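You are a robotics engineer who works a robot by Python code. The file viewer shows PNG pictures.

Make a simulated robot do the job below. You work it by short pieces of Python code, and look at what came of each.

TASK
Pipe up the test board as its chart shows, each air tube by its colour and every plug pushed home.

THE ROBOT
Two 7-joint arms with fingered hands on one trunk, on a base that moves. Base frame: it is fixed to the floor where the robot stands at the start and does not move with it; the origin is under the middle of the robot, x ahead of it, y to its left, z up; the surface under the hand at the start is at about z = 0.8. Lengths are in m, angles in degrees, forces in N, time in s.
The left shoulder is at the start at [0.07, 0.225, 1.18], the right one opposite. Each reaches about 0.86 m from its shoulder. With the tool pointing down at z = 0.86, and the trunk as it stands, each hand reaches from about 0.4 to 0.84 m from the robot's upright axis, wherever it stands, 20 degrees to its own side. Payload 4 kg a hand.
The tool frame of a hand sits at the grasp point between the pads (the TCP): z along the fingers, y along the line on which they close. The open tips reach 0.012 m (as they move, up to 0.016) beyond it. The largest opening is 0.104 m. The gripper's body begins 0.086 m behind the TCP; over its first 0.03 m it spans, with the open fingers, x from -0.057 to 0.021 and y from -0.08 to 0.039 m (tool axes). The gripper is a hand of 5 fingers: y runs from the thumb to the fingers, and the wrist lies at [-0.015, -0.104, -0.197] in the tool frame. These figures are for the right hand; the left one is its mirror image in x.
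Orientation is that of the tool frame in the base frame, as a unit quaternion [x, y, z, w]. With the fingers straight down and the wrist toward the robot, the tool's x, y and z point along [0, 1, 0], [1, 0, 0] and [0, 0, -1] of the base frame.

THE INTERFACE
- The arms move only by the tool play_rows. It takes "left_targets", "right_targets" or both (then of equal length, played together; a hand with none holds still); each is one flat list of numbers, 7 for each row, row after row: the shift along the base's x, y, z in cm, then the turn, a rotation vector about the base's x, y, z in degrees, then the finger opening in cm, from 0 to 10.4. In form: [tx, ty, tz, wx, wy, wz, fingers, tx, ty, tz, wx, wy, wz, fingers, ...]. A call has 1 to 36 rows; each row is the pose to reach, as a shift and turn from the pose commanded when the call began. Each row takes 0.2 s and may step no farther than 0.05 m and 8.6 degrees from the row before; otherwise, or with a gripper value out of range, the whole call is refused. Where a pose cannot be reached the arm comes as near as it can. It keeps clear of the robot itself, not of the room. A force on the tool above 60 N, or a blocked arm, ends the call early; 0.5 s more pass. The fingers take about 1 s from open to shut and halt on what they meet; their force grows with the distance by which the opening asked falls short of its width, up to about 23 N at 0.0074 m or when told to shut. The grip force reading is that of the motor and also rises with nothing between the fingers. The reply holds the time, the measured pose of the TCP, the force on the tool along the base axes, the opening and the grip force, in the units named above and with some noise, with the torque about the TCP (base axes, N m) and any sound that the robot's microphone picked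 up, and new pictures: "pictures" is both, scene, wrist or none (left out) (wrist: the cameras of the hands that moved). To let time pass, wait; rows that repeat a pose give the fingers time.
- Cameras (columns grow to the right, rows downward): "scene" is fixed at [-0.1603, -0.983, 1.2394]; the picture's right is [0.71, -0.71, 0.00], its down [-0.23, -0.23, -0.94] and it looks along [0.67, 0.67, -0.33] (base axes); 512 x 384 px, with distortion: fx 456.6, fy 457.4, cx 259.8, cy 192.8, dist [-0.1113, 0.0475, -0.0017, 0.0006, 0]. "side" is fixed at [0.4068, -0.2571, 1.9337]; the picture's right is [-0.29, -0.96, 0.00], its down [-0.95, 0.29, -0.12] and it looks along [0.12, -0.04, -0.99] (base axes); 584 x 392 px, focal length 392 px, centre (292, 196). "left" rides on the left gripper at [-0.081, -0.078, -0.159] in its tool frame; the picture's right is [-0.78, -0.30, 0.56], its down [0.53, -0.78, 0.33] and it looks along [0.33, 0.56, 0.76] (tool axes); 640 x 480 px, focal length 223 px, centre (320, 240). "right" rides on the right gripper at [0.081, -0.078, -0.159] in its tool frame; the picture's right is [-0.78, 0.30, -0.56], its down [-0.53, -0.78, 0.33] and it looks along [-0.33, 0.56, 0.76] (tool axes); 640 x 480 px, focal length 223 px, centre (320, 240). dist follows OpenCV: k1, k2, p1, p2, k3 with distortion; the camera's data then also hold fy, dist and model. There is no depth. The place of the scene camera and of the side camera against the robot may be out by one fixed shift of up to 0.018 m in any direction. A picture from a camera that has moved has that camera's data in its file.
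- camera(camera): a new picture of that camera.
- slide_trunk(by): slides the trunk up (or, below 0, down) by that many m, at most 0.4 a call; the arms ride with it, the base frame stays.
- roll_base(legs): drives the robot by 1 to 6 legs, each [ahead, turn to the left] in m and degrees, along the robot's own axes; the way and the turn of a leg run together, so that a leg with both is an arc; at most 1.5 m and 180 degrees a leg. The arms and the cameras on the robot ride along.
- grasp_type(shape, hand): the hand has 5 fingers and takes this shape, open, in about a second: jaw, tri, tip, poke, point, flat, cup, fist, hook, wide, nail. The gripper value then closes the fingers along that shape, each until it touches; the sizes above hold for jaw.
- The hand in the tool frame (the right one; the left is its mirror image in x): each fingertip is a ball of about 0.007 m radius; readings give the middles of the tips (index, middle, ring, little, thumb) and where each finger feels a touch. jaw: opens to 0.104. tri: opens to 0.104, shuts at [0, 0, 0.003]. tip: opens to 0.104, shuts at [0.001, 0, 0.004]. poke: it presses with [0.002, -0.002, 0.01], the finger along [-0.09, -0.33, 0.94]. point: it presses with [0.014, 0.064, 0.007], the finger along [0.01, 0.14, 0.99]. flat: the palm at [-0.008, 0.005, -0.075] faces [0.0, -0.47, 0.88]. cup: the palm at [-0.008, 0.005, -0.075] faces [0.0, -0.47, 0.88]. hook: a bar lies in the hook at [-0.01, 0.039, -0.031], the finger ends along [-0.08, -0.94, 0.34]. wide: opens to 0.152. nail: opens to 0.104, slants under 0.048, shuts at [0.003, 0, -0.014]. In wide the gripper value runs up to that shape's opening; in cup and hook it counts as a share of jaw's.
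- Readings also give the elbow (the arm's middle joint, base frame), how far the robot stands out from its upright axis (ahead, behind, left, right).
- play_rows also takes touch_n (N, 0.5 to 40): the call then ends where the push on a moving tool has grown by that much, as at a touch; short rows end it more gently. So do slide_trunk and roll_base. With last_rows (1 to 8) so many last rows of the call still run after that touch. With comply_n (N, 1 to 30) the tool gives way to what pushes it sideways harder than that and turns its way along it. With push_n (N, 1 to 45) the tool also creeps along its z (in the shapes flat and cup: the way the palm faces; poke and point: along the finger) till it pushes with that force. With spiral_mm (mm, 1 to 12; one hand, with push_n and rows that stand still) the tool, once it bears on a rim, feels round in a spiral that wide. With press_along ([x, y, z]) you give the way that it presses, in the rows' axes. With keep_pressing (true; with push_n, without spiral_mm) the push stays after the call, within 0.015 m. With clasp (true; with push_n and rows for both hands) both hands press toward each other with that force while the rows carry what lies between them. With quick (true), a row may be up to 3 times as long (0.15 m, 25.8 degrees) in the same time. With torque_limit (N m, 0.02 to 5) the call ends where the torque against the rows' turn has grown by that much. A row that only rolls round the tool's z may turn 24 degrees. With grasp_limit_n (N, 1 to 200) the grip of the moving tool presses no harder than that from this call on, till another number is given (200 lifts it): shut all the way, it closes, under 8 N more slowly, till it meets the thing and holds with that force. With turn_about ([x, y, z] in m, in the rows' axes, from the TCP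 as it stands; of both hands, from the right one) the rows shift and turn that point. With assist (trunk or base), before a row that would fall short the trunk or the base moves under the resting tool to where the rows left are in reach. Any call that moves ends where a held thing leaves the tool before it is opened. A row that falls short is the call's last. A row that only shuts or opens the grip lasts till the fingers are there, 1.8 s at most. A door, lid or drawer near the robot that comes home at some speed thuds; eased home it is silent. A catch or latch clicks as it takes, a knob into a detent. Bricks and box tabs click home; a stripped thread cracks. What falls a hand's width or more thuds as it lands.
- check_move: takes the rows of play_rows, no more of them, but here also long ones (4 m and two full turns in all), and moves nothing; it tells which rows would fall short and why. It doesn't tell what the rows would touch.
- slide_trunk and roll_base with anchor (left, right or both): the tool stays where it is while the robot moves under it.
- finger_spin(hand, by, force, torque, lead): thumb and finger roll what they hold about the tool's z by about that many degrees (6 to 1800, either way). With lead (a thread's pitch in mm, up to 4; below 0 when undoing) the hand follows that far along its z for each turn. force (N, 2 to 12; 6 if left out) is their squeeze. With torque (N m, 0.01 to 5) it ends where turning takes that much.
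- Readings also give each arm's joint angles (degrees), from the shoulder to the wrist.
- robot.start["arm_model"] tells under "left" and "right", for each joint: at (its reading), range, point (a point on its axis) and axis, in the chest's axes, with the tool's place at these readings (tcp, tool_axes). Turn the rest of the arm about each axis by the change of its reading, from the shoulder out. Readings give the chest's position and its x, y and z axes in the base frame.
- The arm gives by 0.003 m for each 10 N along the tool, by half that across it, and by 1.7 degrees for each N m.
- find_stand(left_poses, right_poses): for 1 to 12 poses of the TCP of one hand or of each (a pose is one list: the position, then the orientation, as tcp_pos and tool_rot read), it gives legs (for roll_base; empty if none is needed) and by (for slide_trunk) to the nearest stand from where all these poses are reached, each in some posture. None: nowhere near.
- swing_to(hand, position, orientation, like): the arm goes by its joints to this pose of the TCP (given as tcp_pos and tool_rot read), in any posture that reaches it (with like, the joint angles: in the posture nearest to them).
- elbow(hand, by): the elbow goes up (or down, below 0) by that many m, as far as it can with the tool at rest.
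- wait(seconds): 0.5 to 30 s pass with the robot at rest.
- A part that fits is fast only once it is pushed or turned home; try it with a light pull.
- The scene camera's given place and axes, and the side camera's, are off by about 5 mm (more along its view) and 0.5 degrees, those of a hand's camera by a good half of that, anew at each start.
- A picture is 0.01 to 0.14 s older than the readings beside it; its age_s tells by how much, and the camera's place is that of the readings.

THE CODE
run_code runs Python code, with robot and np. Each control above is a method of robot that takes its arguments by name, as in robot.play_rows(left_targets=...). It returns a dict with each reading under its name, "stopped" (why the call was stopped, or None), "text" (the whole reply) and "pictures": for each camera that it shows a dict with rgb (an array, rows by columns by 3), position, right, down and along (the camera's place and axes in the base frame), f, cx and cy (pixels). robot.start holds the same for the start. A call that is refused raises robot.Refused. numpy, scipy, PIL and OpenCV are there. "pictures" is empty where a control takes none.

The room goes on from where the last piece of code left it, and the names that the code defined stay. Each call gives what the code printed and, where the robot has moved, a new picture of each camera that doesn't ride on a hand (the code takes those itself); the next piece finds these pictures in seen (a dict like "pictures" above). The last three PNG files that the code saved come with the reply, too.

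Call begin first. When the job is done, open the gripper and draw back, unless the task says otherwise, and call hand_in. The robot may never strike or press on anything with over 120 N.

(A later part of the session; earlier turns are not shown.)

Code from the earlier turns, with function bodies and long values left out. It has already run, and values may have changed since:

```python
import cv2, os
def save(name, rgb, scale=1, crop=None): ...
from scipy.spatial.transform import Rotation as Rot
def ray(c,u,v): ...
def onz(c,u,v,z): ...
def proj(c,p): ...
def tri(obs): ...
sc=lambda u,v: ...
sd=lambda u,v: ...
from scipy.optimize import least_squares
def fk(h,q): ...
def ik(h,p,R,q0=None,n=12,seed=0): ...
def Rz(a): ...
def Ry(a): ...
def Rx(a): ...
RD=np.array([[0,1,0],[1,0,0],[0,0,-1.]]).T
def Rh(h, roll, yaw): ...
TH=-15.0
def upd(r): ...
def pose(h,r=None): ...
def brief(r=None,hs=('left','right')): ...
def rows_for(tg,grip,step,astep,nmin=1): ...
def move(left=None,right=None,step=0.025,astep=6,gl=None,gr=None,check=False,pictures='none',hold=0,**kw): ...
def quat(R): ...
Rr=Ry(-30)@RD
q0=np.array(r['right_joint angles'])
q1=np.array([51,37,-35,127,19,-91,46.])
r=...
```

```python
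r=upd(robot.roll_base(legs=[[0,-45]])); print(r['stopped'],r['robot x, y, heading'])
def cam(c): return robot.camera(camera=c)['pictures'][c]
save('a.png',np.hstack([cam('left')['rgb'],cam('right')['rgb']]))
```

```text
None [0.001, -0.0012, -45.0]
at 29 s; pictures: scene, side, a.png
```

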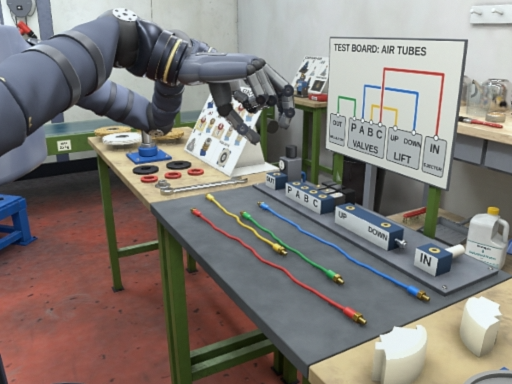

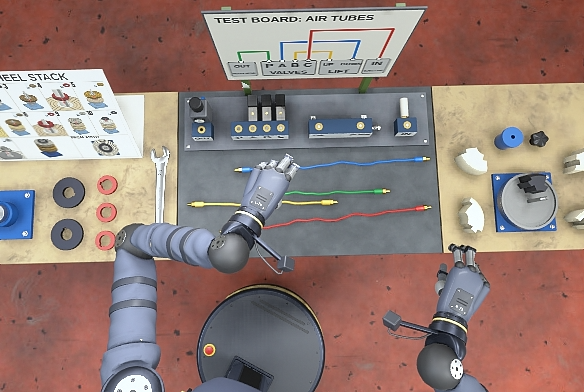

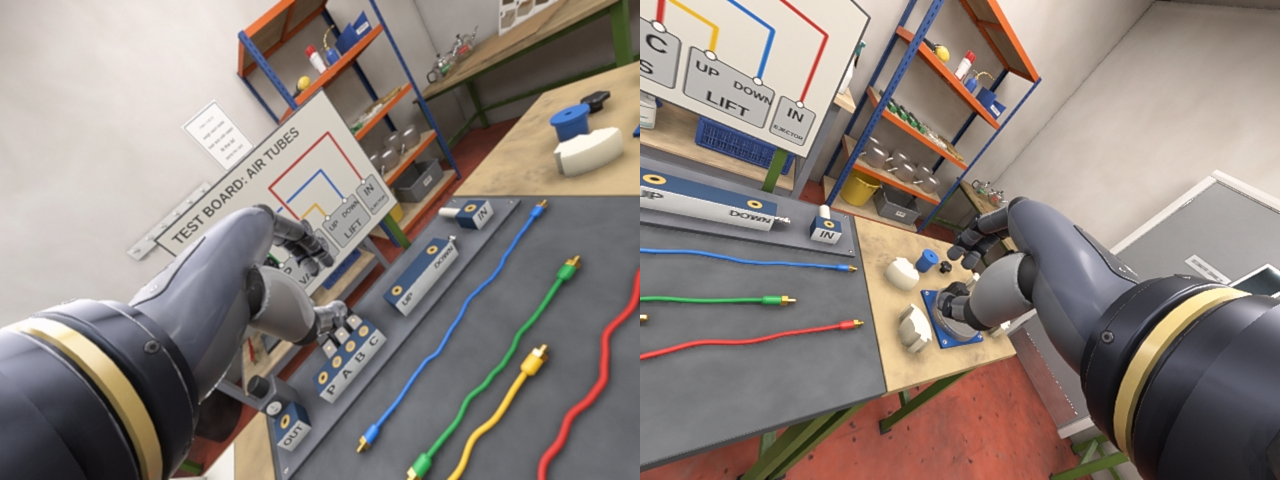

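```python
r=upd(robot.roll_base(legs=[[0,-38],[0.215,0],[0,68]])); print(r['stopped'],r['robot x, y, heading'],r['chest position'],r['chest axes']); brief()
save('a.png',np.hstack([cam('left')['rgb'],cam('right')['rgb']]))
```

```text
None [0.0281, -0.2104, -15.7] [0.0249, -0.2136, 1.1791] [[0.9625, -0.2714, -0.0002], [0.2714, 0.9625, 0.0004], [0.0, -0.0005, 1.0]]
t 35.5 stopped None
  left pT [ 0.6601 -0.0269  1.1015] F [0.4, -0.2, -0.3] w 0.0289 g 0.1 q [ 52.  37. -35. 127.  19. -91.  47.] elb [0.37 0.21 1.02]
  right pT [ 0.6568 -0.4064  1.1192] F [0.1, 0.6, -0.7] w 0.028 g 0.2 q [ 79.  55. -65. 126.  33. -79.  67.] elb [ 0.34 -0.69  1.15]
at 36 s; pictures: scene, side, a.png
```

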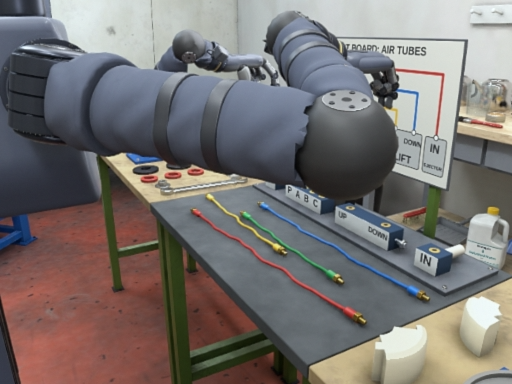

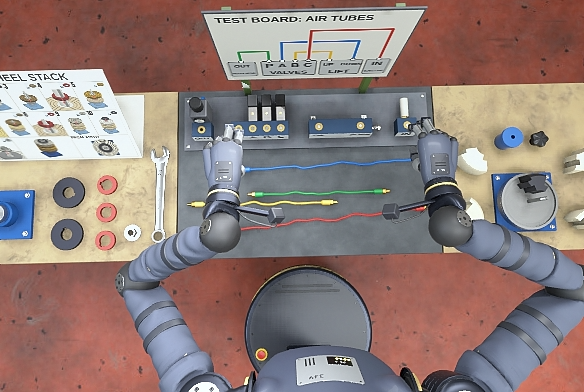

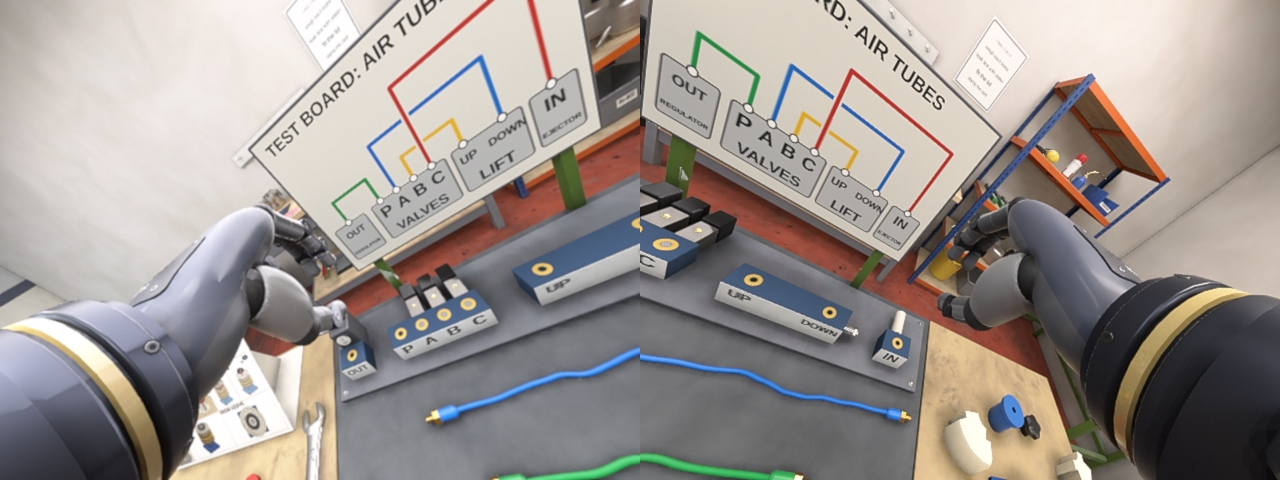

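```python
RT=Rz(TH)
def B(p,R=None): return (RT@np.array(p,float) if p is not None else None, RT@R if R is not None else None)
def poseT(h,r=None):
    p,R=pose(h,r); return RT.T@p,RT.T@R
def mT(left=None,right=None,**kw):
    return move(left=B(*left) if left is not None else None,right=B(*right) if right is not None else None,**kw)
def camT(c):
    d=dict(c)
    for k in ('position','right','down','along'): d[k]=RT.T@np.array(c[k],float)
    return d
VIEWS=[]
def snap(names=('left','right'),keep=True):
    out=[]
    for n in names:
        c=camT(cam(n)); c['name']=n; out.append(c)
        if keep: VIEWS.append(c)
    return out
def show(cs,name='a.png',scale=1): save(name,np.hstack([c['rgb'] for c in cs]),scale)
snap()
tgs=[(([0.70,0.08,0.97],RD),([0.70,-0.50,0.97],RD)),
     (([0.72,0.03,0.93],RD),([0.72,-0.42,0.93],RD)),
     (([0.58,0.10,0.90],RD),([0.58,-0.56,0.90],RD))]
ims=[]
for a,b in tgs:
    print(mT(a,b,check=True).split('\n')[0]); r=mT(a,b,hold=1); brief(); cs=snap(); ims.append(np.hstack([c['rgb'] for c in cs]))
save('a.png',np.vstack(ims))
```

```text
every row is in reach
t 37.9 stopped None
  left pT [0.7022 0.0787 0.9705] F [-0.2, -0.2, -0.2] w 0.0289 g 0.1 q [ 49.  42. -32.  98.  42. -87.  30.] elb [0.36 0.24 1.02]
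  right pT [ 0.7013 -0.5008  0.9702] F [-0.2, 0.3, 0.4] w 0.028 g 0.0 q [ 74.  55. -70.  96.  58. -69.  40.] elb [ 0.34 -0.69  1.13]
every row is in reach
t 40.0 stopped None
  left pT [0.7192 0.0305 0.9299] F [-0.3, -0.3, 0.6] w 0.0289 g 0.2 q [ 48.  35. -36.  94.  34. -84.  33.] elb [0.37 0.2  1.01]
  right pT [ 0.7202 -0.4174  0.9315] F [-1.0, -0.4, -0.3] w 0.028 g 0.0 q [ 71.  44. -72.  93.  49. -70.  49.] elb [ 0.38 -0.64  1.1 ]
every row is in reach
t 42.4 stopped None
  left pT [0.5798 0.0996 0.8975] F [0.1, -0.2, 0.1] w 0.0289 g 0.1 q [ 22.  60. -25. 122.  42. -77.  42.] elb [0.24 0.31 1.02]
  right pT [ 0.5774 -0.562   0.899 ] F [0.0, 0.1, 0.1] w 0.028 g 0.0 q [ 59.  79. -71. 117.  53. -55.  48.] elb [ 0.22 -0.75  1.14]
at 42 s; pictures: scene, side, a.png
```

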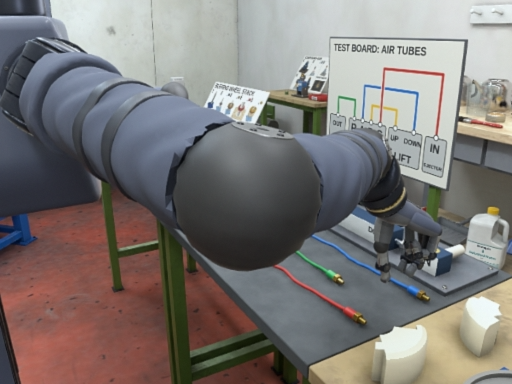

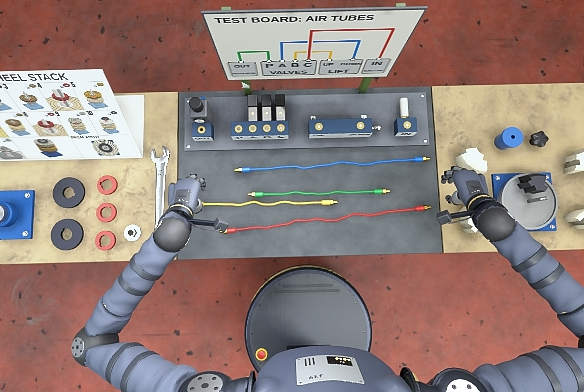

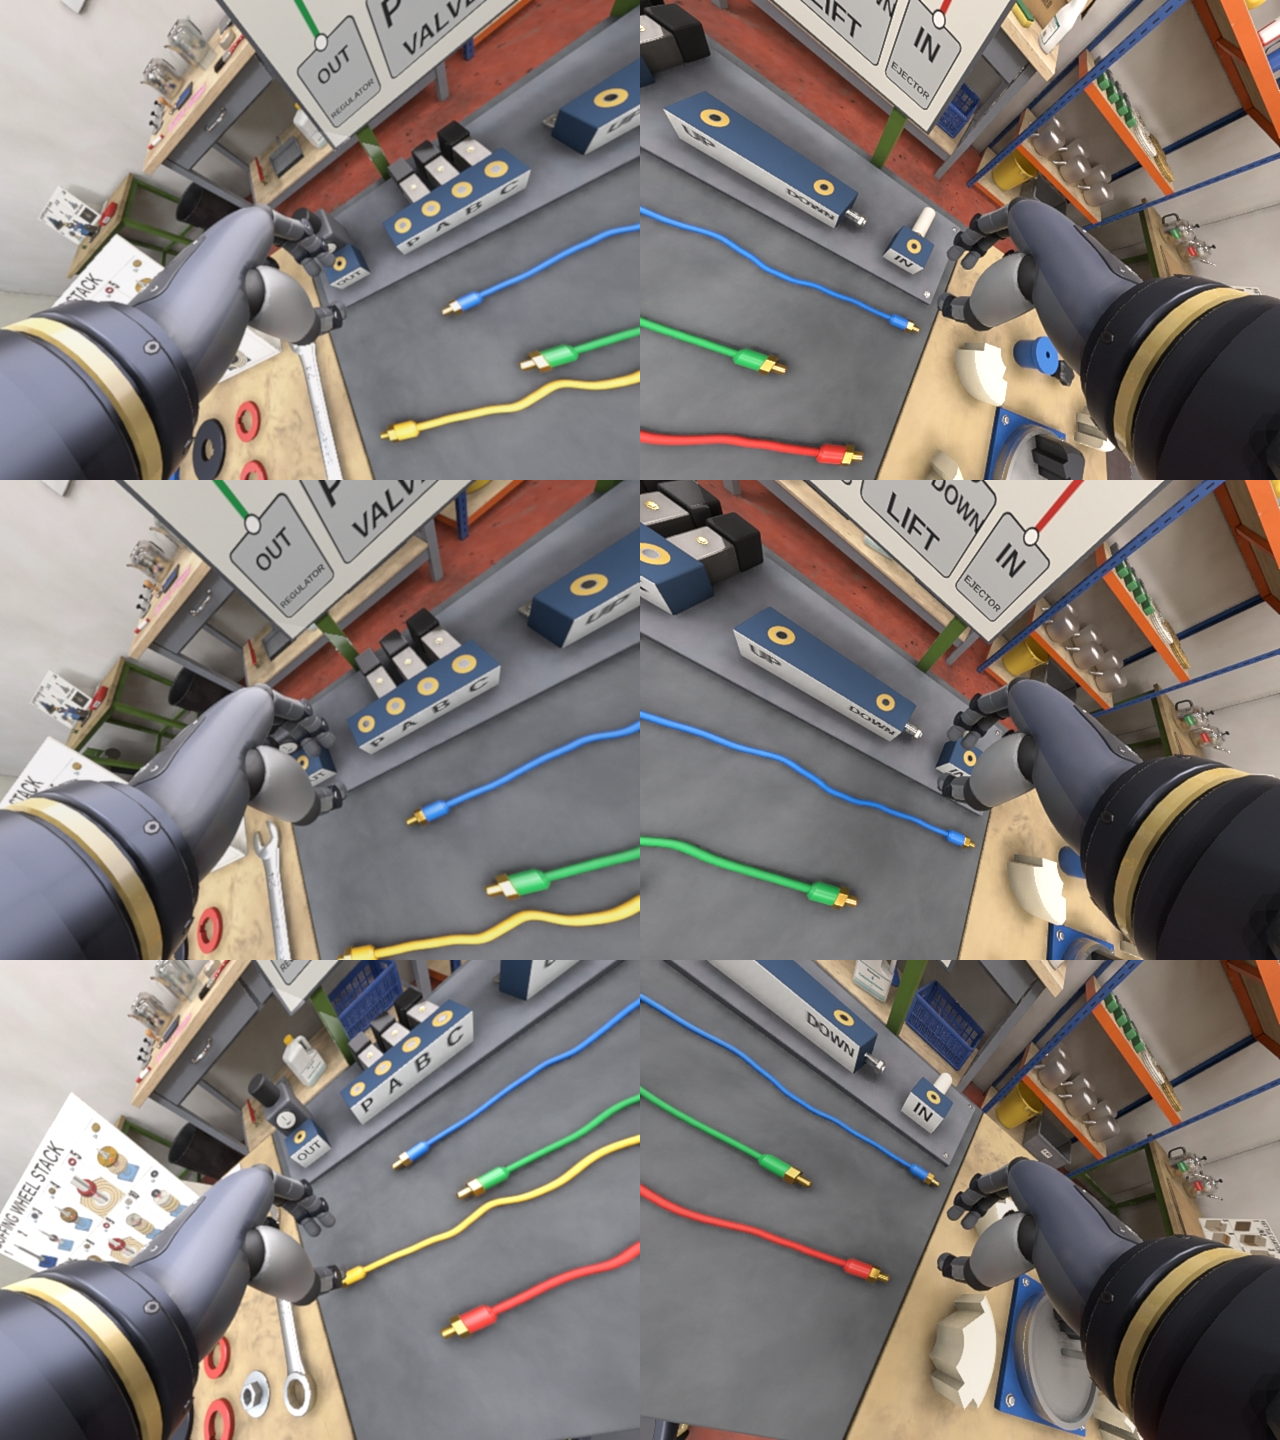

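```python
r=mT(([0.62,0.05,0.97],RD),([0.62,-0.46,0.97],RD))
r=upd(robot.elbow(hand='right',by=-0.11)); brief()
tgs=[(([0.72,0.03,0.96],Rh('left',40,30)),([0.72,-0.45,0.96],Rh('right',40,30))),
     (([0.74,-0.04,0.95],Rh('left',80,55)),([0.74,-0.42,0.95],Rh('right',80,55))),
     (([0.74,-0.12,0.95],Rh('left',80,55)),([0.74,-0.27,0.95],Rh('right',80,40)))]
ims=[]
for a,b in tgs:
    t=mT(a,b,check=True); print(t.split('\n')[0])
    if not t.startswith('every'): print(t); break
    r=mT(a,b,hold=2); brief(); cs=snap(); ims.append(np.hstack([c['rgb'] for c in cs]))
save('a.png',np.vstack(ims))
```

```text
t 45.6 stopped None
  left pT [0.6165 0.0529 0.9725] F [0.1, -0.3, 0.2] w 0.0289 g 0.1 q [ 42.  48. -30. 118.  42. -94.  41.] elb [0.32 0.26 1.02]
  right pT [ 0.6209 -0.4604  0.9712] F [0.1, 0.3, -0.2] w 0.028 g 0.1 q [ 44.  47. -32. 116.  43. -92.  39.] elb [ 0.32 -0.66  1.02]
every row is in reach
t 48.0 stopped None
  left pT [0.7216 0.0275 0.9595] F [0.53, 0.05, -0.15] w 0.0289 g 0.1 q [ 30.  34. -16. 105.  32. -70.  68.] elb [0.31 0.2  0.95]
  right pT [ 0.7184 -0.4492  0.9589] F [0.37, -0.23, 0.12] w 0.028 g 0.0 q [ 32.  35. -17. 103.  35. -69.  67.] elb [ 0.3  -0.62  0.96]
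every row is in reach
t 50.1 stopped None
  left pT [ 0.7397 -0.0403  0.9496] F [0.11, -0.15, -0.14] w 0.0289 g 0.1 q [ 11.   6. -11. 105. -19. -36. 109.] elb [0.24 0.05 0.86]
  right pT [ 0.7436 -0.4211  0.9496] F [0.24, -0.14, -0.16] w 0.028 g 0.1 q [ 12.   8.  -4. 103.  -5. -33.  98.] elb [ 0.23 -0.47  0.86]
every row is in reach
t 51.9 stopped None
  left pT [ 0.7408 -0.1202  0.9503] F [-0.25, -0.35, 0.18] w 0.0289 g 0.0 q [ 15.   3. -23. 101. -36. -42. 125.] elb [0.26 0.03 0.86]
  right pT [ 0.7375 -0.2695  0.9493] F [-0.19, 0.26, 0.28] w 0.028 g 0.0 q [ 18.  10. -24. 100.  -9. -32. 109.] elb [ 0.26 -0.48  0.88]
at 52 s; pictures: scene, side, a.png
```

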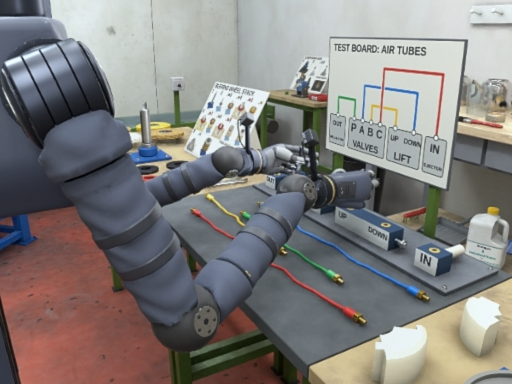

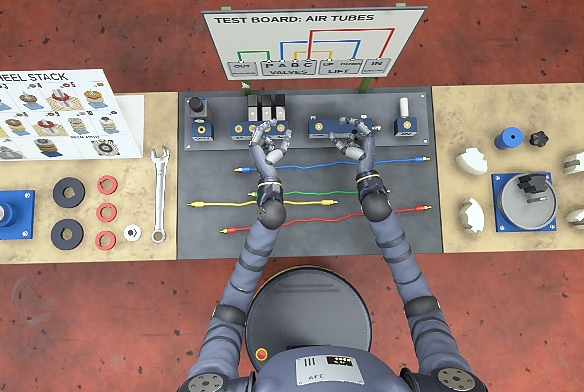

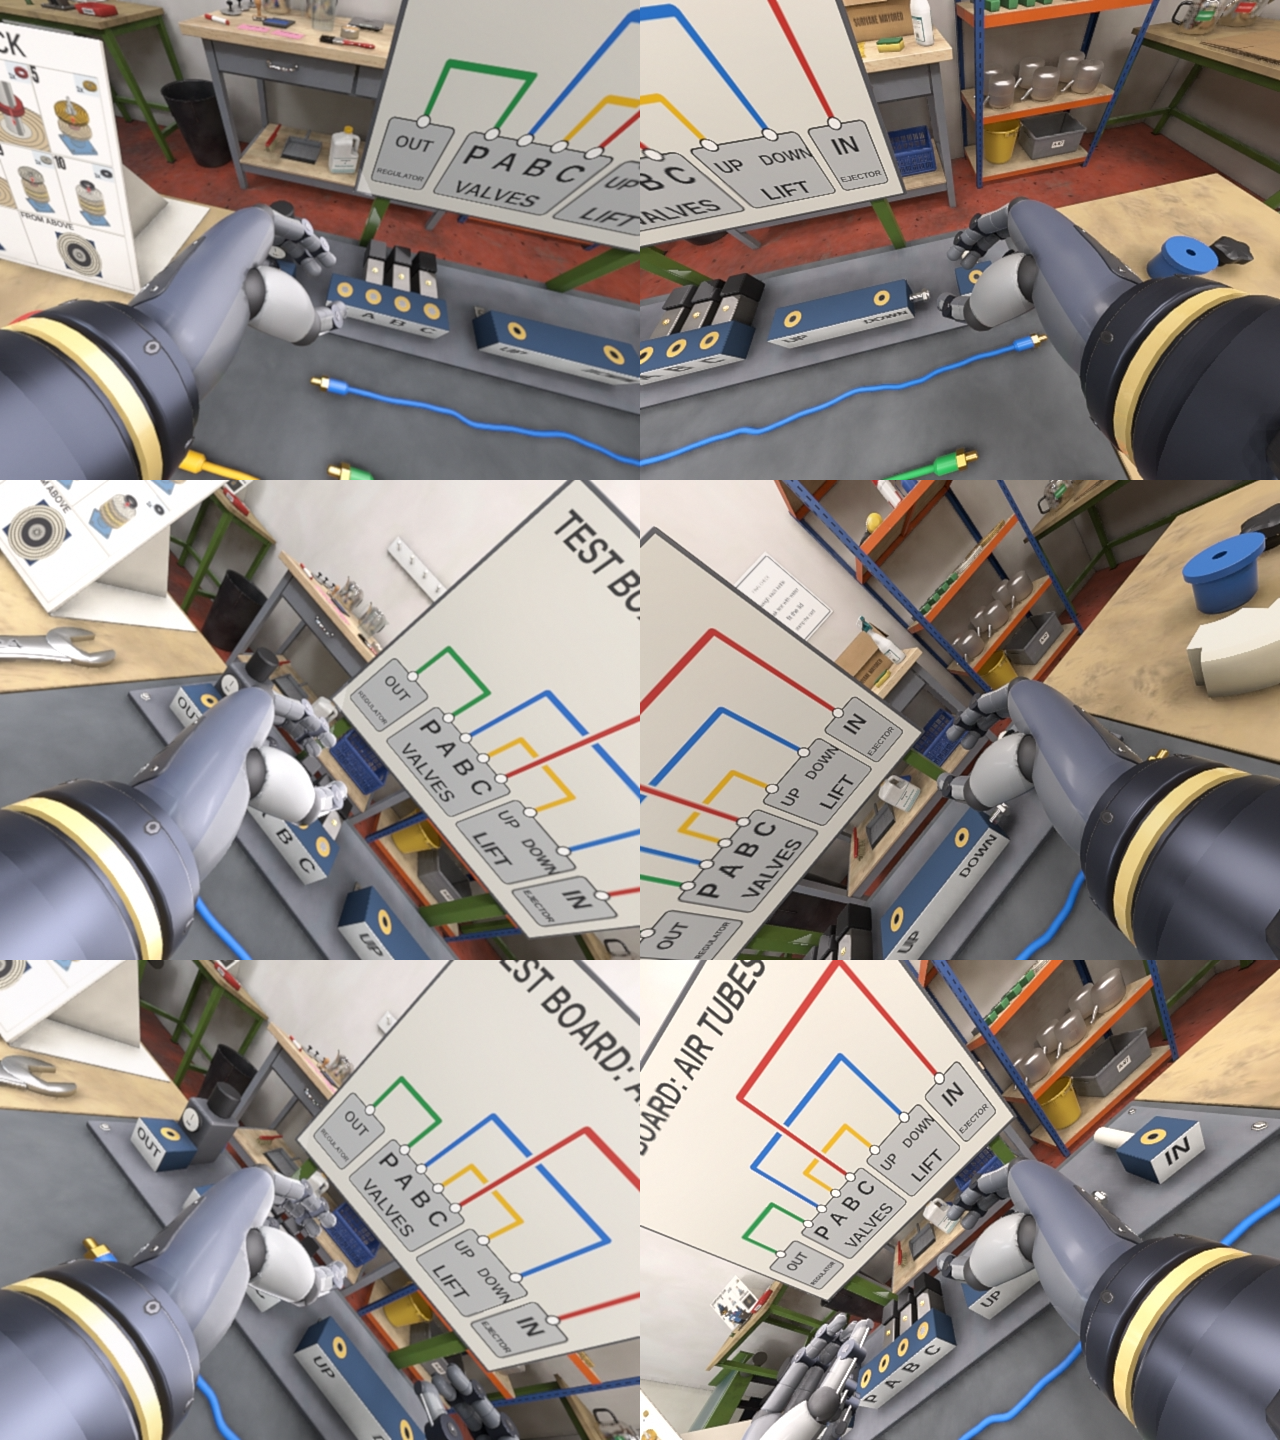

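```python
PORT={'OUT':[0.7835,0.1034,0.85],'P':[0.783,-0.002,0.85],'A':[0.783,-0.043,0.85],'B':[0.783,-0.083,0.85],'C':[0.783,-0.122,0.85],'UP':[0.784,-0.227,0.85],'DOWN':[0.785,-0.346,0.85],'IN':[0.784,-0.479,0.85]}
def projN(c,Pn):
    q=Pn-c['position']; z=q@c['along']; x=q@c['right']/z; y=q@c['down']/z
    if 'dist' in c:
        k1,k2,p1,p2,k3=c['dist']; r2=x*x+y*y; s=1+k1*r2+k2*r2*r2+k3*r2**3
        x,y=x*s+2*p1*x*y+p2*(r2+2*x*x), y*s+p1*(r2+2*y*y)+2*p2*x*y
    return np.stack([c['cx']+c['f']*x,c['cy']+c.get('fy',c['f'])*y],-1)
def rect(c,cen,half=(0.025,0.025),res=0.00025,e1=(0,-1,0),e2=(-1,0,0)):
    nx=int(round(half[0]/res)); ny=int(round(half[1]/res))
    a,b=np.meshgrid(np.arange(-nx,nx+1)*res,np.arange(-ny,ny+1)*res)
    Pn=np.array(cen)+a[...,None]*np.array(e1)+b[...,None]*np.array(e2)
    uv=projN(c,Pn).astype(np.float32)
    return cv2.remap(np.array(c['rgb']),uv[...,0],uv[...,1],cv2.INTER_CUBIC),Pn,uv
def findring(c,p,res=0.00025):
    im,Pn,uv=rect(c,p,res=res); f=im.astype(np.float32); g=np.clip(f[...,0]-f[...,2],-30,70)
    yy,xx=np.mgrid[-56:57,-56:57]*res; rr=np.hypot(xx,yy)
    T=((rr<0.0105)&(rr>0.005)).astype(np.float32)+0.3*(rr<=0.005); T=cv2.GaussianBlur(T.astype(np.float32),(0,0),3)
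    s=cv2.matchTemplate(g,T,cv2.TM_CCOEFF_NORMED); j,i=np.unravel_index(s.argmax(),s.shape)
    return s.max(),uv[j+56,i+56],im,(i+56,j+56)
OBS=[];tiles=[]
for vi,c in enumerate(VIEWS):
    for k,p in PORT.items():
        uv=proj(c,p)
        if (np.array(p)-c['position'])@c['along']<0.03 or not(12<uv[0]<628 and 12<uv[1]<468): continue
        s,uv2,im,ij=findring(c,p)
        if s>0.8:
            OBS.append((vi,k,uv2)); im=im.copy(); cv2.circle(im,ij,42,(255,0,0),1); cv2.putText(im,f'{vi}{k} {s:.2f}',(2,15),0,0.5,(255,255,0)); tiles.append(cv2.resize(im,(130,130)))
while len(tiles)%10: tiles.append(np.zeros_like(tiles[0]))
save('a.png',np.vstack([np.hstack(tiles[i:i+10]) for i in range(0,len(tiles),10)])); print(len(OBS))
```

```text
56
at 52 s; pictures: a.png
```

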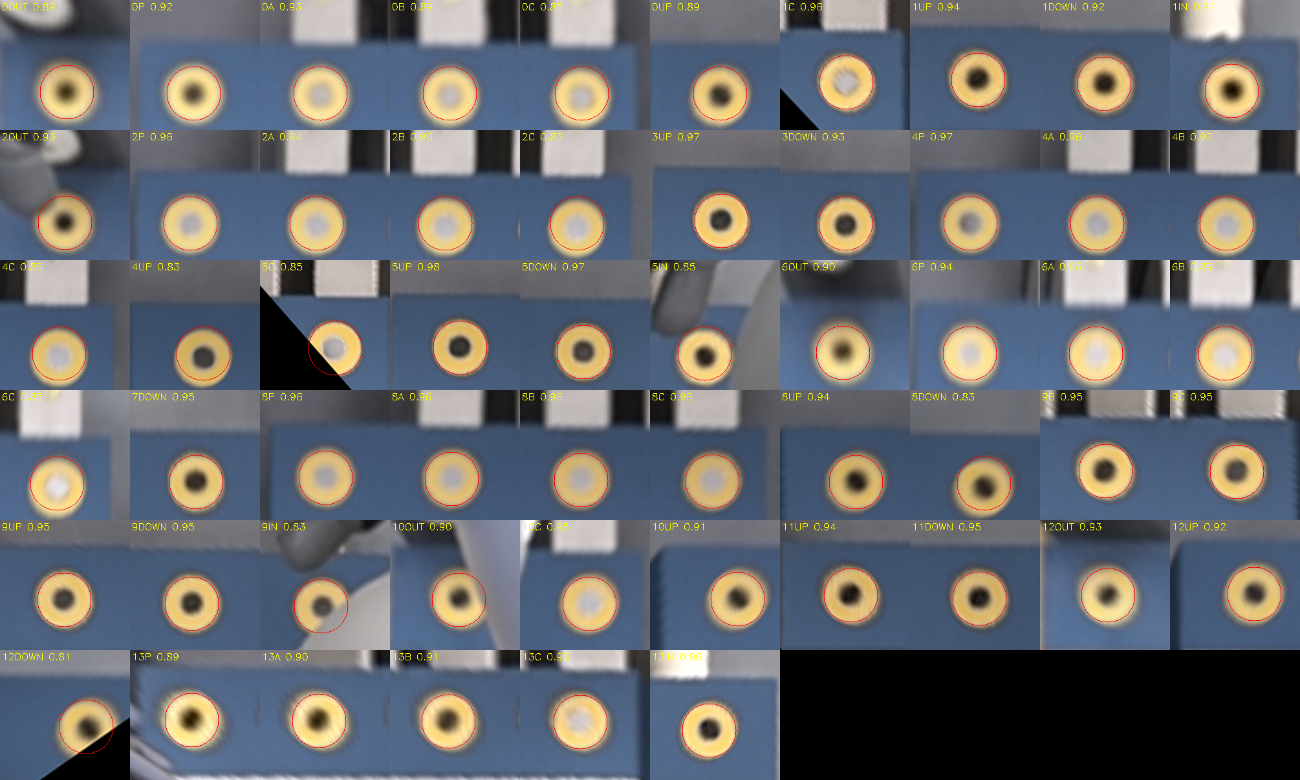

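```python
bad={(5,'C'),(9,'IN'),(10,'OUT'),(12,'DOWN')}
OBS=[o for o in OBS if (o[0],o[1]) not in bad]
CAL={'left':np.zeros(6),'right':np.zeros(6),'side':np.zeros(6),'scene':np.zeros(6)}
def corr(c,x=None):
    x=CAL[c['name']] if x is None else x
    A=np.stack([c['right'],c['down'],c['along']],1); 
    U,_,Vt=np.linalg.svd(A); A=U@Vt
    d=dict(c); d['position']=c['position']+A@x[:3]; A2=A@Rot.from_rotvec(x[3:]).as_matrix()
    d['right'],d['down'],d['along']=A2.T; return d
names=list(PORT)
def BA():
    nv=len(VIEWS)
    def f(x):
        pts=x[:24].reshape(8,3); cal={'left':x[24:30],'right':x[30:36]}; e=x[36:].reshape(nv,6)
        cs=[corr(c,cal[c['name']]+e[i]) for i,c in enumerate(VIEWS)]
        res=[(proj(cs[vi],pts[names.index(k)])-uv)/0.3 for vi,k,uv in OBS]
        return np.r_[np.ravel(res),x[24:27]/0.004,x[27:30]/0.007,x[30:33]/0.004,x[33:36]/0.007,(e[:,:3]/0.0004).ravel(),(e[:,3:]/0.002).ravel()]
    x0=np.r_[np.ravel([PORT[k] for k in names]),CAL['left'],CAL['right'],np.zeros(nv*6)]
    s=least_squares(f,x0,x_scale=0.001); sd_=np.sqrt(np.diag(np.linalg.inv(s.jac.T@s.jac)))
    for i,k in enumerate(names): PORT[k]=s.x[3*i:3*i+3]; print(k,PORT[k],sd_[3*i:3*i+3])
    CAL['left']=s.x[24:30];CAL['right']=s.x[30:36]; print(CAL,sd_[24:36]); print('rms',np.sqrt(np.mean(s.fun[:2*len(OBS)]**2))*0.3); print(s.x[36:].reshape(nv,6))
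BA()
```

```text
OUT [0.7752 0.1041 0.8524] [0.0016 0.001  0.0016]
P [ 0.7751 -0.0002  0.851 ] [0.0013 0.0007 0.0012]
A [ 0.7749 -0.04    0.8507] [0.0014 0.0007 0.0012]
B [ 0.7747 -0.08    0.8505] [0.0014 0.0006 0.0011]
C [ 0.7744 -0.1199  0.8505] [0.0014 0.0006 0.0011]
UP [ 0.7732 -0.228   0.8539] [0.0014 0.0006 0.0011]
DOWN [ 0.773  -0.3455  0.8528] [0.0015 0.0006 0.0012]
IN [ 0.7742 -0.4804  0.8455] [0.0023 0.0018 0.0028]
{'left': array([-0.001 , -0.0029, -0.0015, -0.0012, -0.0039,  0.0043]), 'right': array([ 0.0012,  0.0018, -0.0063, -0.0001,  0.0016,  0.0053]), 'side': array([0., 0., 0., 0., 0., 0.]), 'scene': array([0., 0., 0., 0., 0., 0.])} [0.0009 0.0009 0.0013 0.0021 0.0023 0.0018 0.0008 0.001  0.0012 0.0021 0.0023 0.0017]
rms 0.12652026200669658
[[ 0.0001 -0.0001  0.0001  0.0015  0.0004 -0.0005]
 [ 0.0002 -0.0001 -0.      0.0014  0.0008 -0.0005]
 [-0.0001 -0.0001 -0.0002  0.0008  0.0002  0.    ]
 [ 0.0001 -0.0002  0.      0.001   0.0009  0.0013]
 [ 0.0002 -0.0001  0.0004 -0.0002 -0.0007  0.0005]
 [ 0.0001 -0.0002  0.      0.0013  0.0004  0.0003]
 [-0.      0.0001  0.     -0.0007 -0.0002  0.0009]
 [-0.0002  0.0002  0.     -0.0013 -0.0012 -0.0017]
 [ 0.0001 -0.0001 -0.0002 -0.0002  0.0021 -0.001 ]
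 [ 0.0001  0.0001  0.     -0.0007  0.0014 -0.0005]
 [ 0.     -0.0001  0.      0.0007  0.0002  0.0002]
 [-0.0004  0.0001 -0.     -0.0007 -0.0024  0.0017]
 [-0.0003  0.0003 -0.0001 -0.0021 -0.0022  0.0003]
 [ 0.0001  0.0001 -0.0001 -0.001   0.0002 -0.0001]]
at 52 s; pictures: none, as the robot has not moved
```

```python
PL={'blueL':[0.663,-0.005],'greenL':[0.592,-0.04],'yelL':[0.565,0.11],'redL':[0.487,0.04],'blueR':[0.683,-0.535],'greenR':[0.59,-0.41],'yelR':[0.565,-0.26],'redR':[0.545,-0.515]}
def grid(im,cen,half,res,step=0.01):
    im=im.copy(); H,W=im.shape[:2]
    for v in np.arange(np.ceil((cen[1]-half[0])/step)*step,cen[1]+half[0],step):
        x=int(round((cen[1]-v+half[0])/res)); cv2.line(im,(x,0),(x,8),(255,255,255),1); cv2.line(im,(x,H-8),(x,H),(255,255,255),1)
        if round(v/step)%2==0: cv2.putText(im,f'{v*1000:.0f}',(x-12,20),0,0.35,(255,255,255))
    for u in np.arange(np.ceil((cen[0]-half[1])/step)*step,cen[0]+half[1],step):
        y=int(round((cen[0]-u+half[1])/res)); cv2.line(im,(0,y),(8,y),(255,255,255),1); cv2.putText(im,f'{u*1000:.0f}',(10,y+4),0,0.35,(255,255,255))
    return im
def top(c,cen,half=(0.04,0.025),res=0.00025): return grid(rect(corr(c),cen,half,res)[0],cen,half,res)
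rows=[]
for k,p in PL.items():
    vs=[2,4,6,8] if k[-1]=='L' else [3,5,7,9]
    if k=='yelR': vs=[3,5,6,7]
    rows.append(np.hstack([top(VIEWS[i],[*p,0.807]) for i in vs]))
save('a.png',np.vstack(rows[:4]));save('b.png',np.vstack(rows[4:]))
```

```text
at 52 s; pictures: a.png, b.png
```

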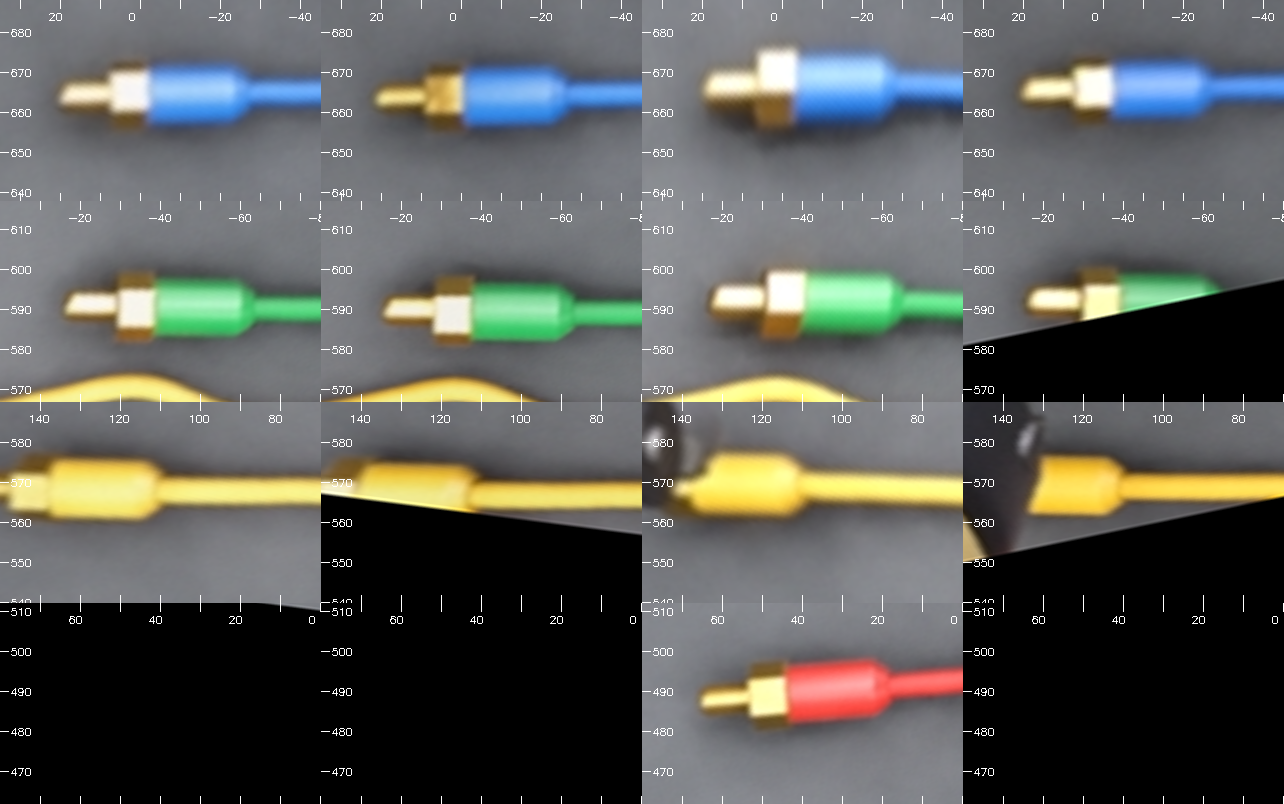

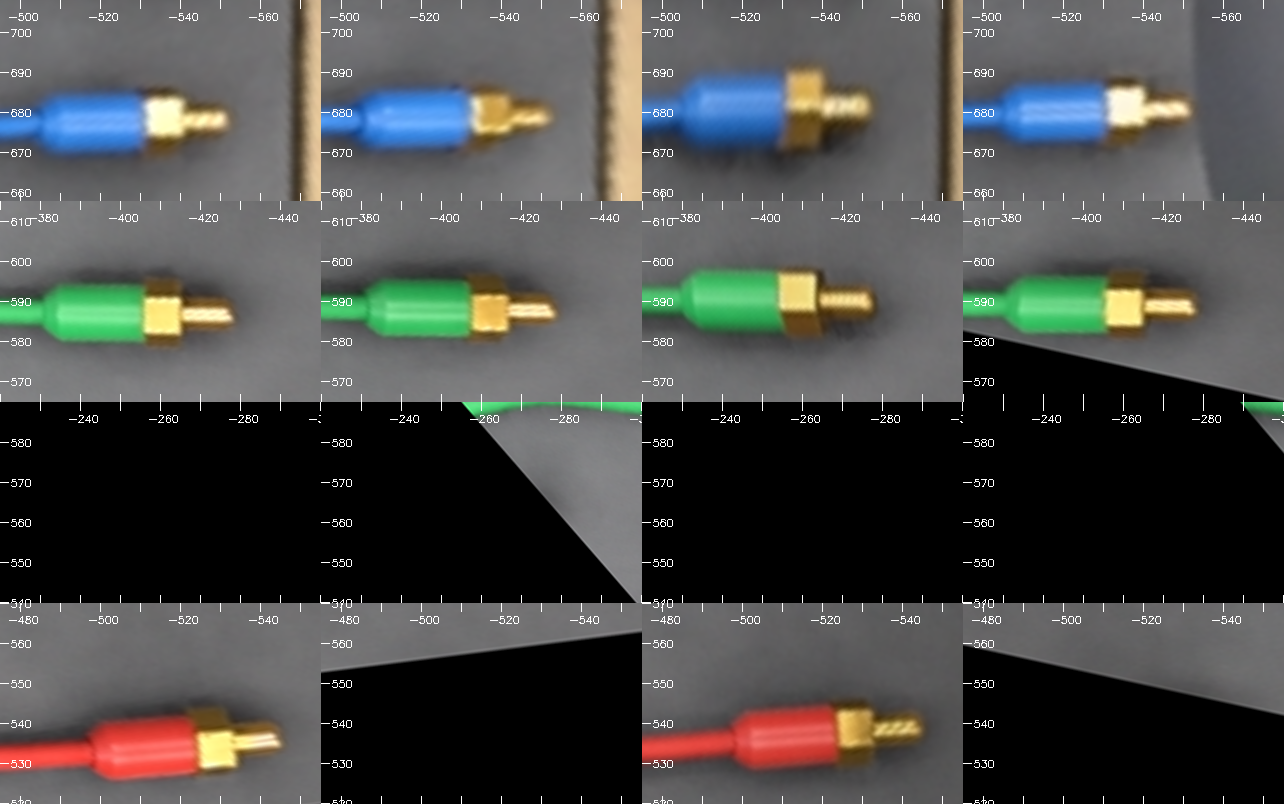

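```python
Lp=([0.70,-0.12,0.96],Rh('left',90,90))
GR={'left':1.4,'right':3.0}
HV=[]
for b in [([0.72,-0.30,0.97],Rh('right',45,20)),([0.72,-0.27,0.96],RD)]:
    t=mT(Lp,b,check=True); print(t.split('\n')[0])
    if not t.startswith('every'): print(t); break
    r=mT(Lp,b,hold=2); brief(); cs=snap(); HV.append((cs[1],poseT('left'),r['left_fingertips']))
print(r['left_fingertips'])
show([h[0] for h in HV])
```

```text
every row is in reach
t 54.4 stopped None
  left pT [ 0.6998 -0.1182  0.9596] F [0.08, 0.14, -0.26] w 0.0132 g 0.1 q [ 22.  -3. -43.  88. -75. -83. 164.] elb [ 0.29 -0.    0.88]
  right pT [ 0.7203 -0.2994  0.9707] F [0.02, 0.12, 0.09] w 0.0276 g 0.1 q [ 45.  33. -42. 102.  35. -61.  82.] elb [ 0.36 -0.6   0.99]
every row is in reach
t 56.8 stopped None
  left pT [ 0.7011 -0.1223  0.9594] F [-0.02, 0.22, 0.04] w 0.0132 g 0.2 q [ 24.  -2. -46.  87. -73. -86. 165.] elb [0.3  0.   0.88]
  right pT [ 0.7218 -0.269   0.9589] F [0.21, 0.01, -0.11] w 0.0276 g 0.1 q [ 68.  20. -62.  87.  37. -86.  54.] elb [ 0.44 -0.53  1.07]
[[-0.0082, 0.014, 0.0053], [0.0082, 0.0138, 0.0038], [0.0253, -0.0079, -0.0547], [0.0368, -0.0077, -0.061], [-0.0002, -0.0149, 0.0026]]
at 57 s; pictures: scene, side, a.png
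```

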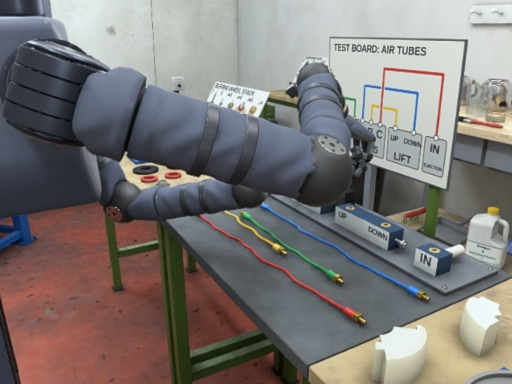

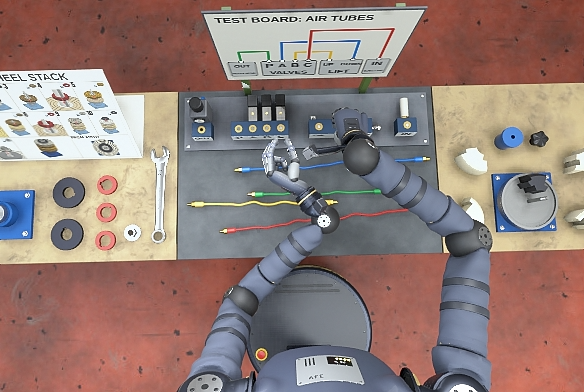

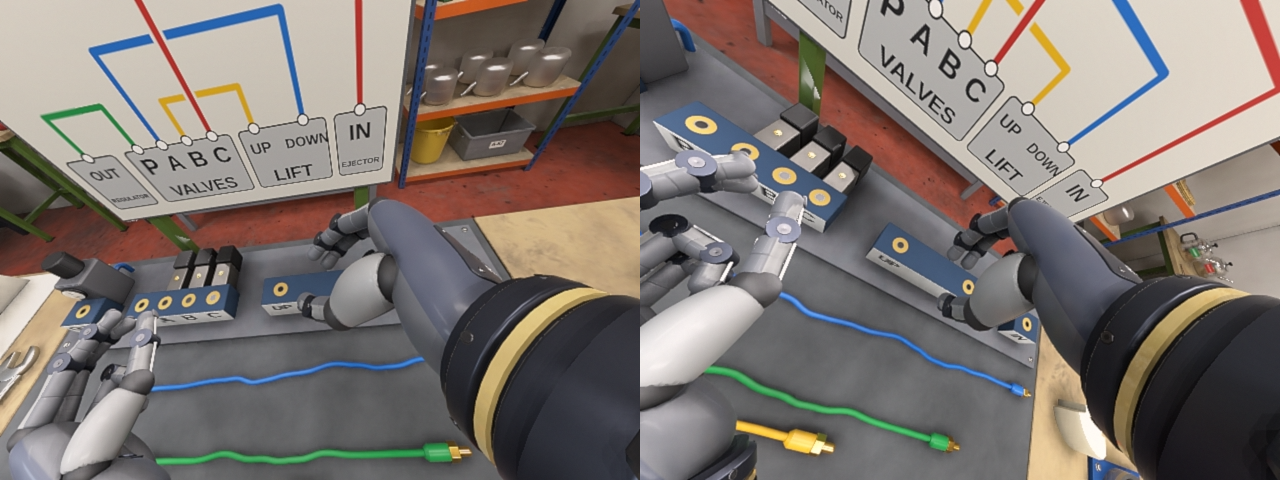

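```python
def toolview(c,ps,x=0,half=(0.07,0.07),cz=-0.04,res=0.00025,tips=None):
    p,R=ps; cen=p+R@[x,0,cz]
    im,_,_=rect(corr(c),cen,half,res,e1=-R[:,1],e2=-R[:,2]); im=im.copy()
    H,W=im.shape[:2]
    for y in np.arange(-0.06,0.061,0.02):
        X=int(W/2-y/res); cv2.line(im,(X,0),(X,H),(255,255,0),1); cv2.putText(im,f'{y*1000:.0f}',(X,12),0,0.4,(255,255,255))
    for z in np.arange(-0.1,0.03,0.02):
        Y=int(H/2-(z-cz)/res); cv2.line(im,(0,Y),(W,Y),(255,255,0),1); cv2.putText(im,f'{z*1000:.0f}',(0,Y),0,0.4,(255,255,255))
    if tips is not None:
        for t in tips:
            if abs(t[0]-x)<0.01: cv2.circle(im,(int(W/2-t[1]/res),int(H/2-(t[2]-cz)/res)),int(0.007/res),(255,0,0),1)
    return im
save('a.png',np.vstack([np.hstack([toolview(c,ps,x,tips=t) for x in (-0.004,0.026)]) for c,ps,t in HV]))
```

```text
at 57 s; pictures: a.png
```

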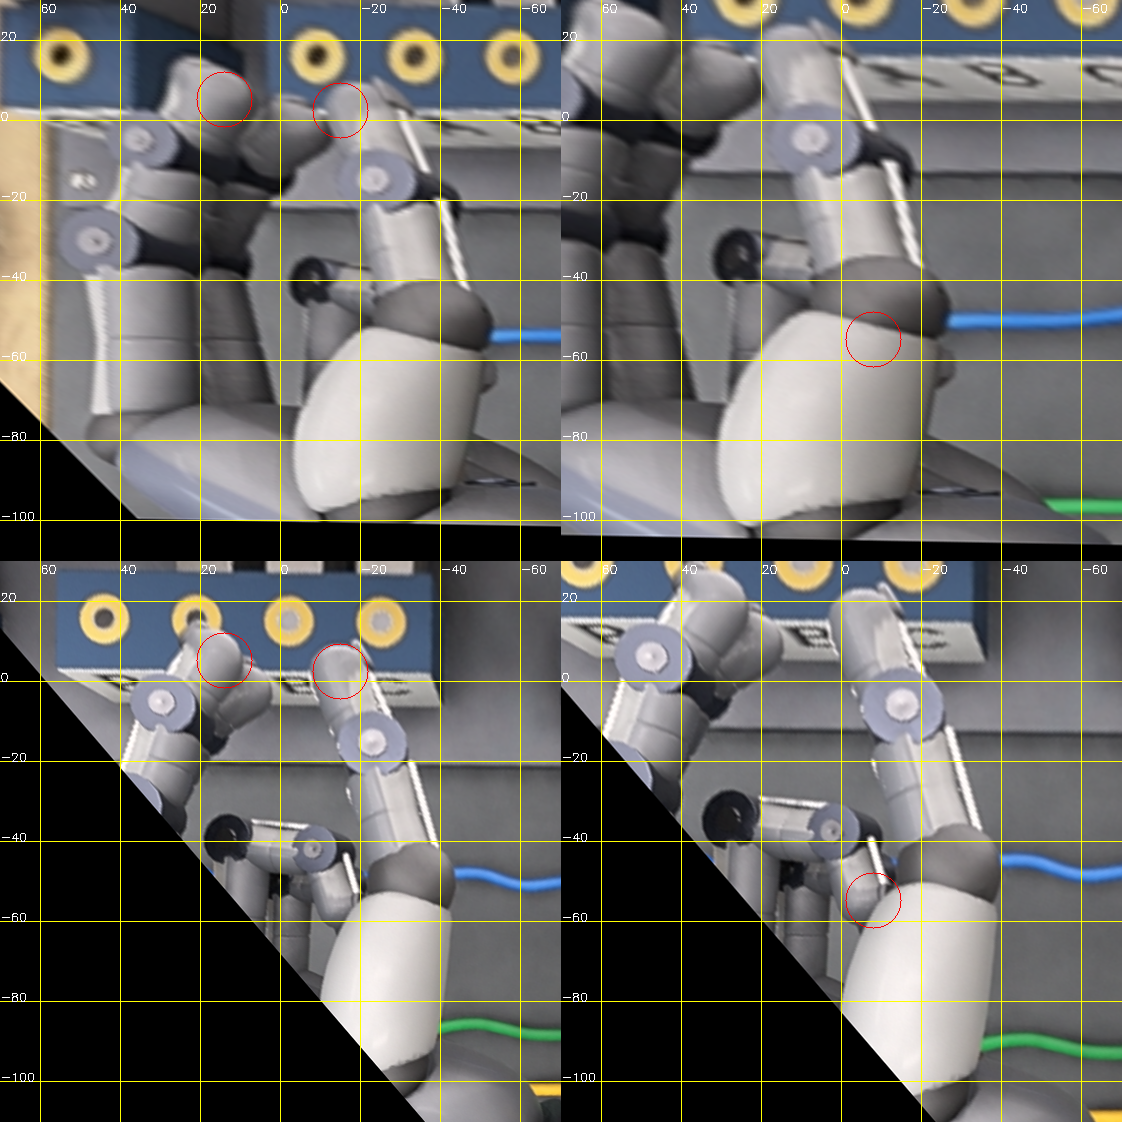

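```python
def go(left=None,right=None,**kw):
    t=mT(left,right,check=True,**{k:v for k,v in kw.items() if k in('step','astep','gl','gr')})
    if not t.startswith('every'): print(t); raise RuntimeError('not in reach')
    r=mT(left,right,**kw)
    if r['stopped']: print('STOPPED',r['stopped'])
    for ln in r['text'].split('\n'):
        if 'reach' in ln or 'sound' in ln or 'hear' in ln: print('  >>',ln)
    return r
GR={'left':2.8,'right':2.8}
go(right=([0.68,-0.45,0.97],RD))
go(left=([0.66,0.0,0.96],Rh('left',40,30)),right=([0.62,-0.55,0.93],RD),hold=2); snap()
go(left=([0.52,0.08,0.88],RD),right=([0.56,-0.55,0.88],RD),hold=2); brief(); cs=snap(); show(cs)
save('b.png',np.hstack([top(cs[0],[0.49,0.035,0.809],res=0.000125),top(cs[1],[0.535,-0.515,0.809],res=0.000125)]))
```

```text
t 64.9 stopped None
  left pT [0.5217 0.0804 0.88  ] F [0.04, 0.18, 0.04] w 0.0258 g 0.0 q [ 26.  73. -43. 133.  38. -69.  60.] elb [0.22 0.34 1.08]
  right pT [ 0.5584 -0.5511  0.8782] F [-0.02, 0.13, -0.05] w 0.0266 g 0.0 q [ 36.  78. -51. 120.  47. -57.  49.] elb [ 0.2  -0.75  1.12]
at 65 s; pictures: scene, side, a.png, b.png
```

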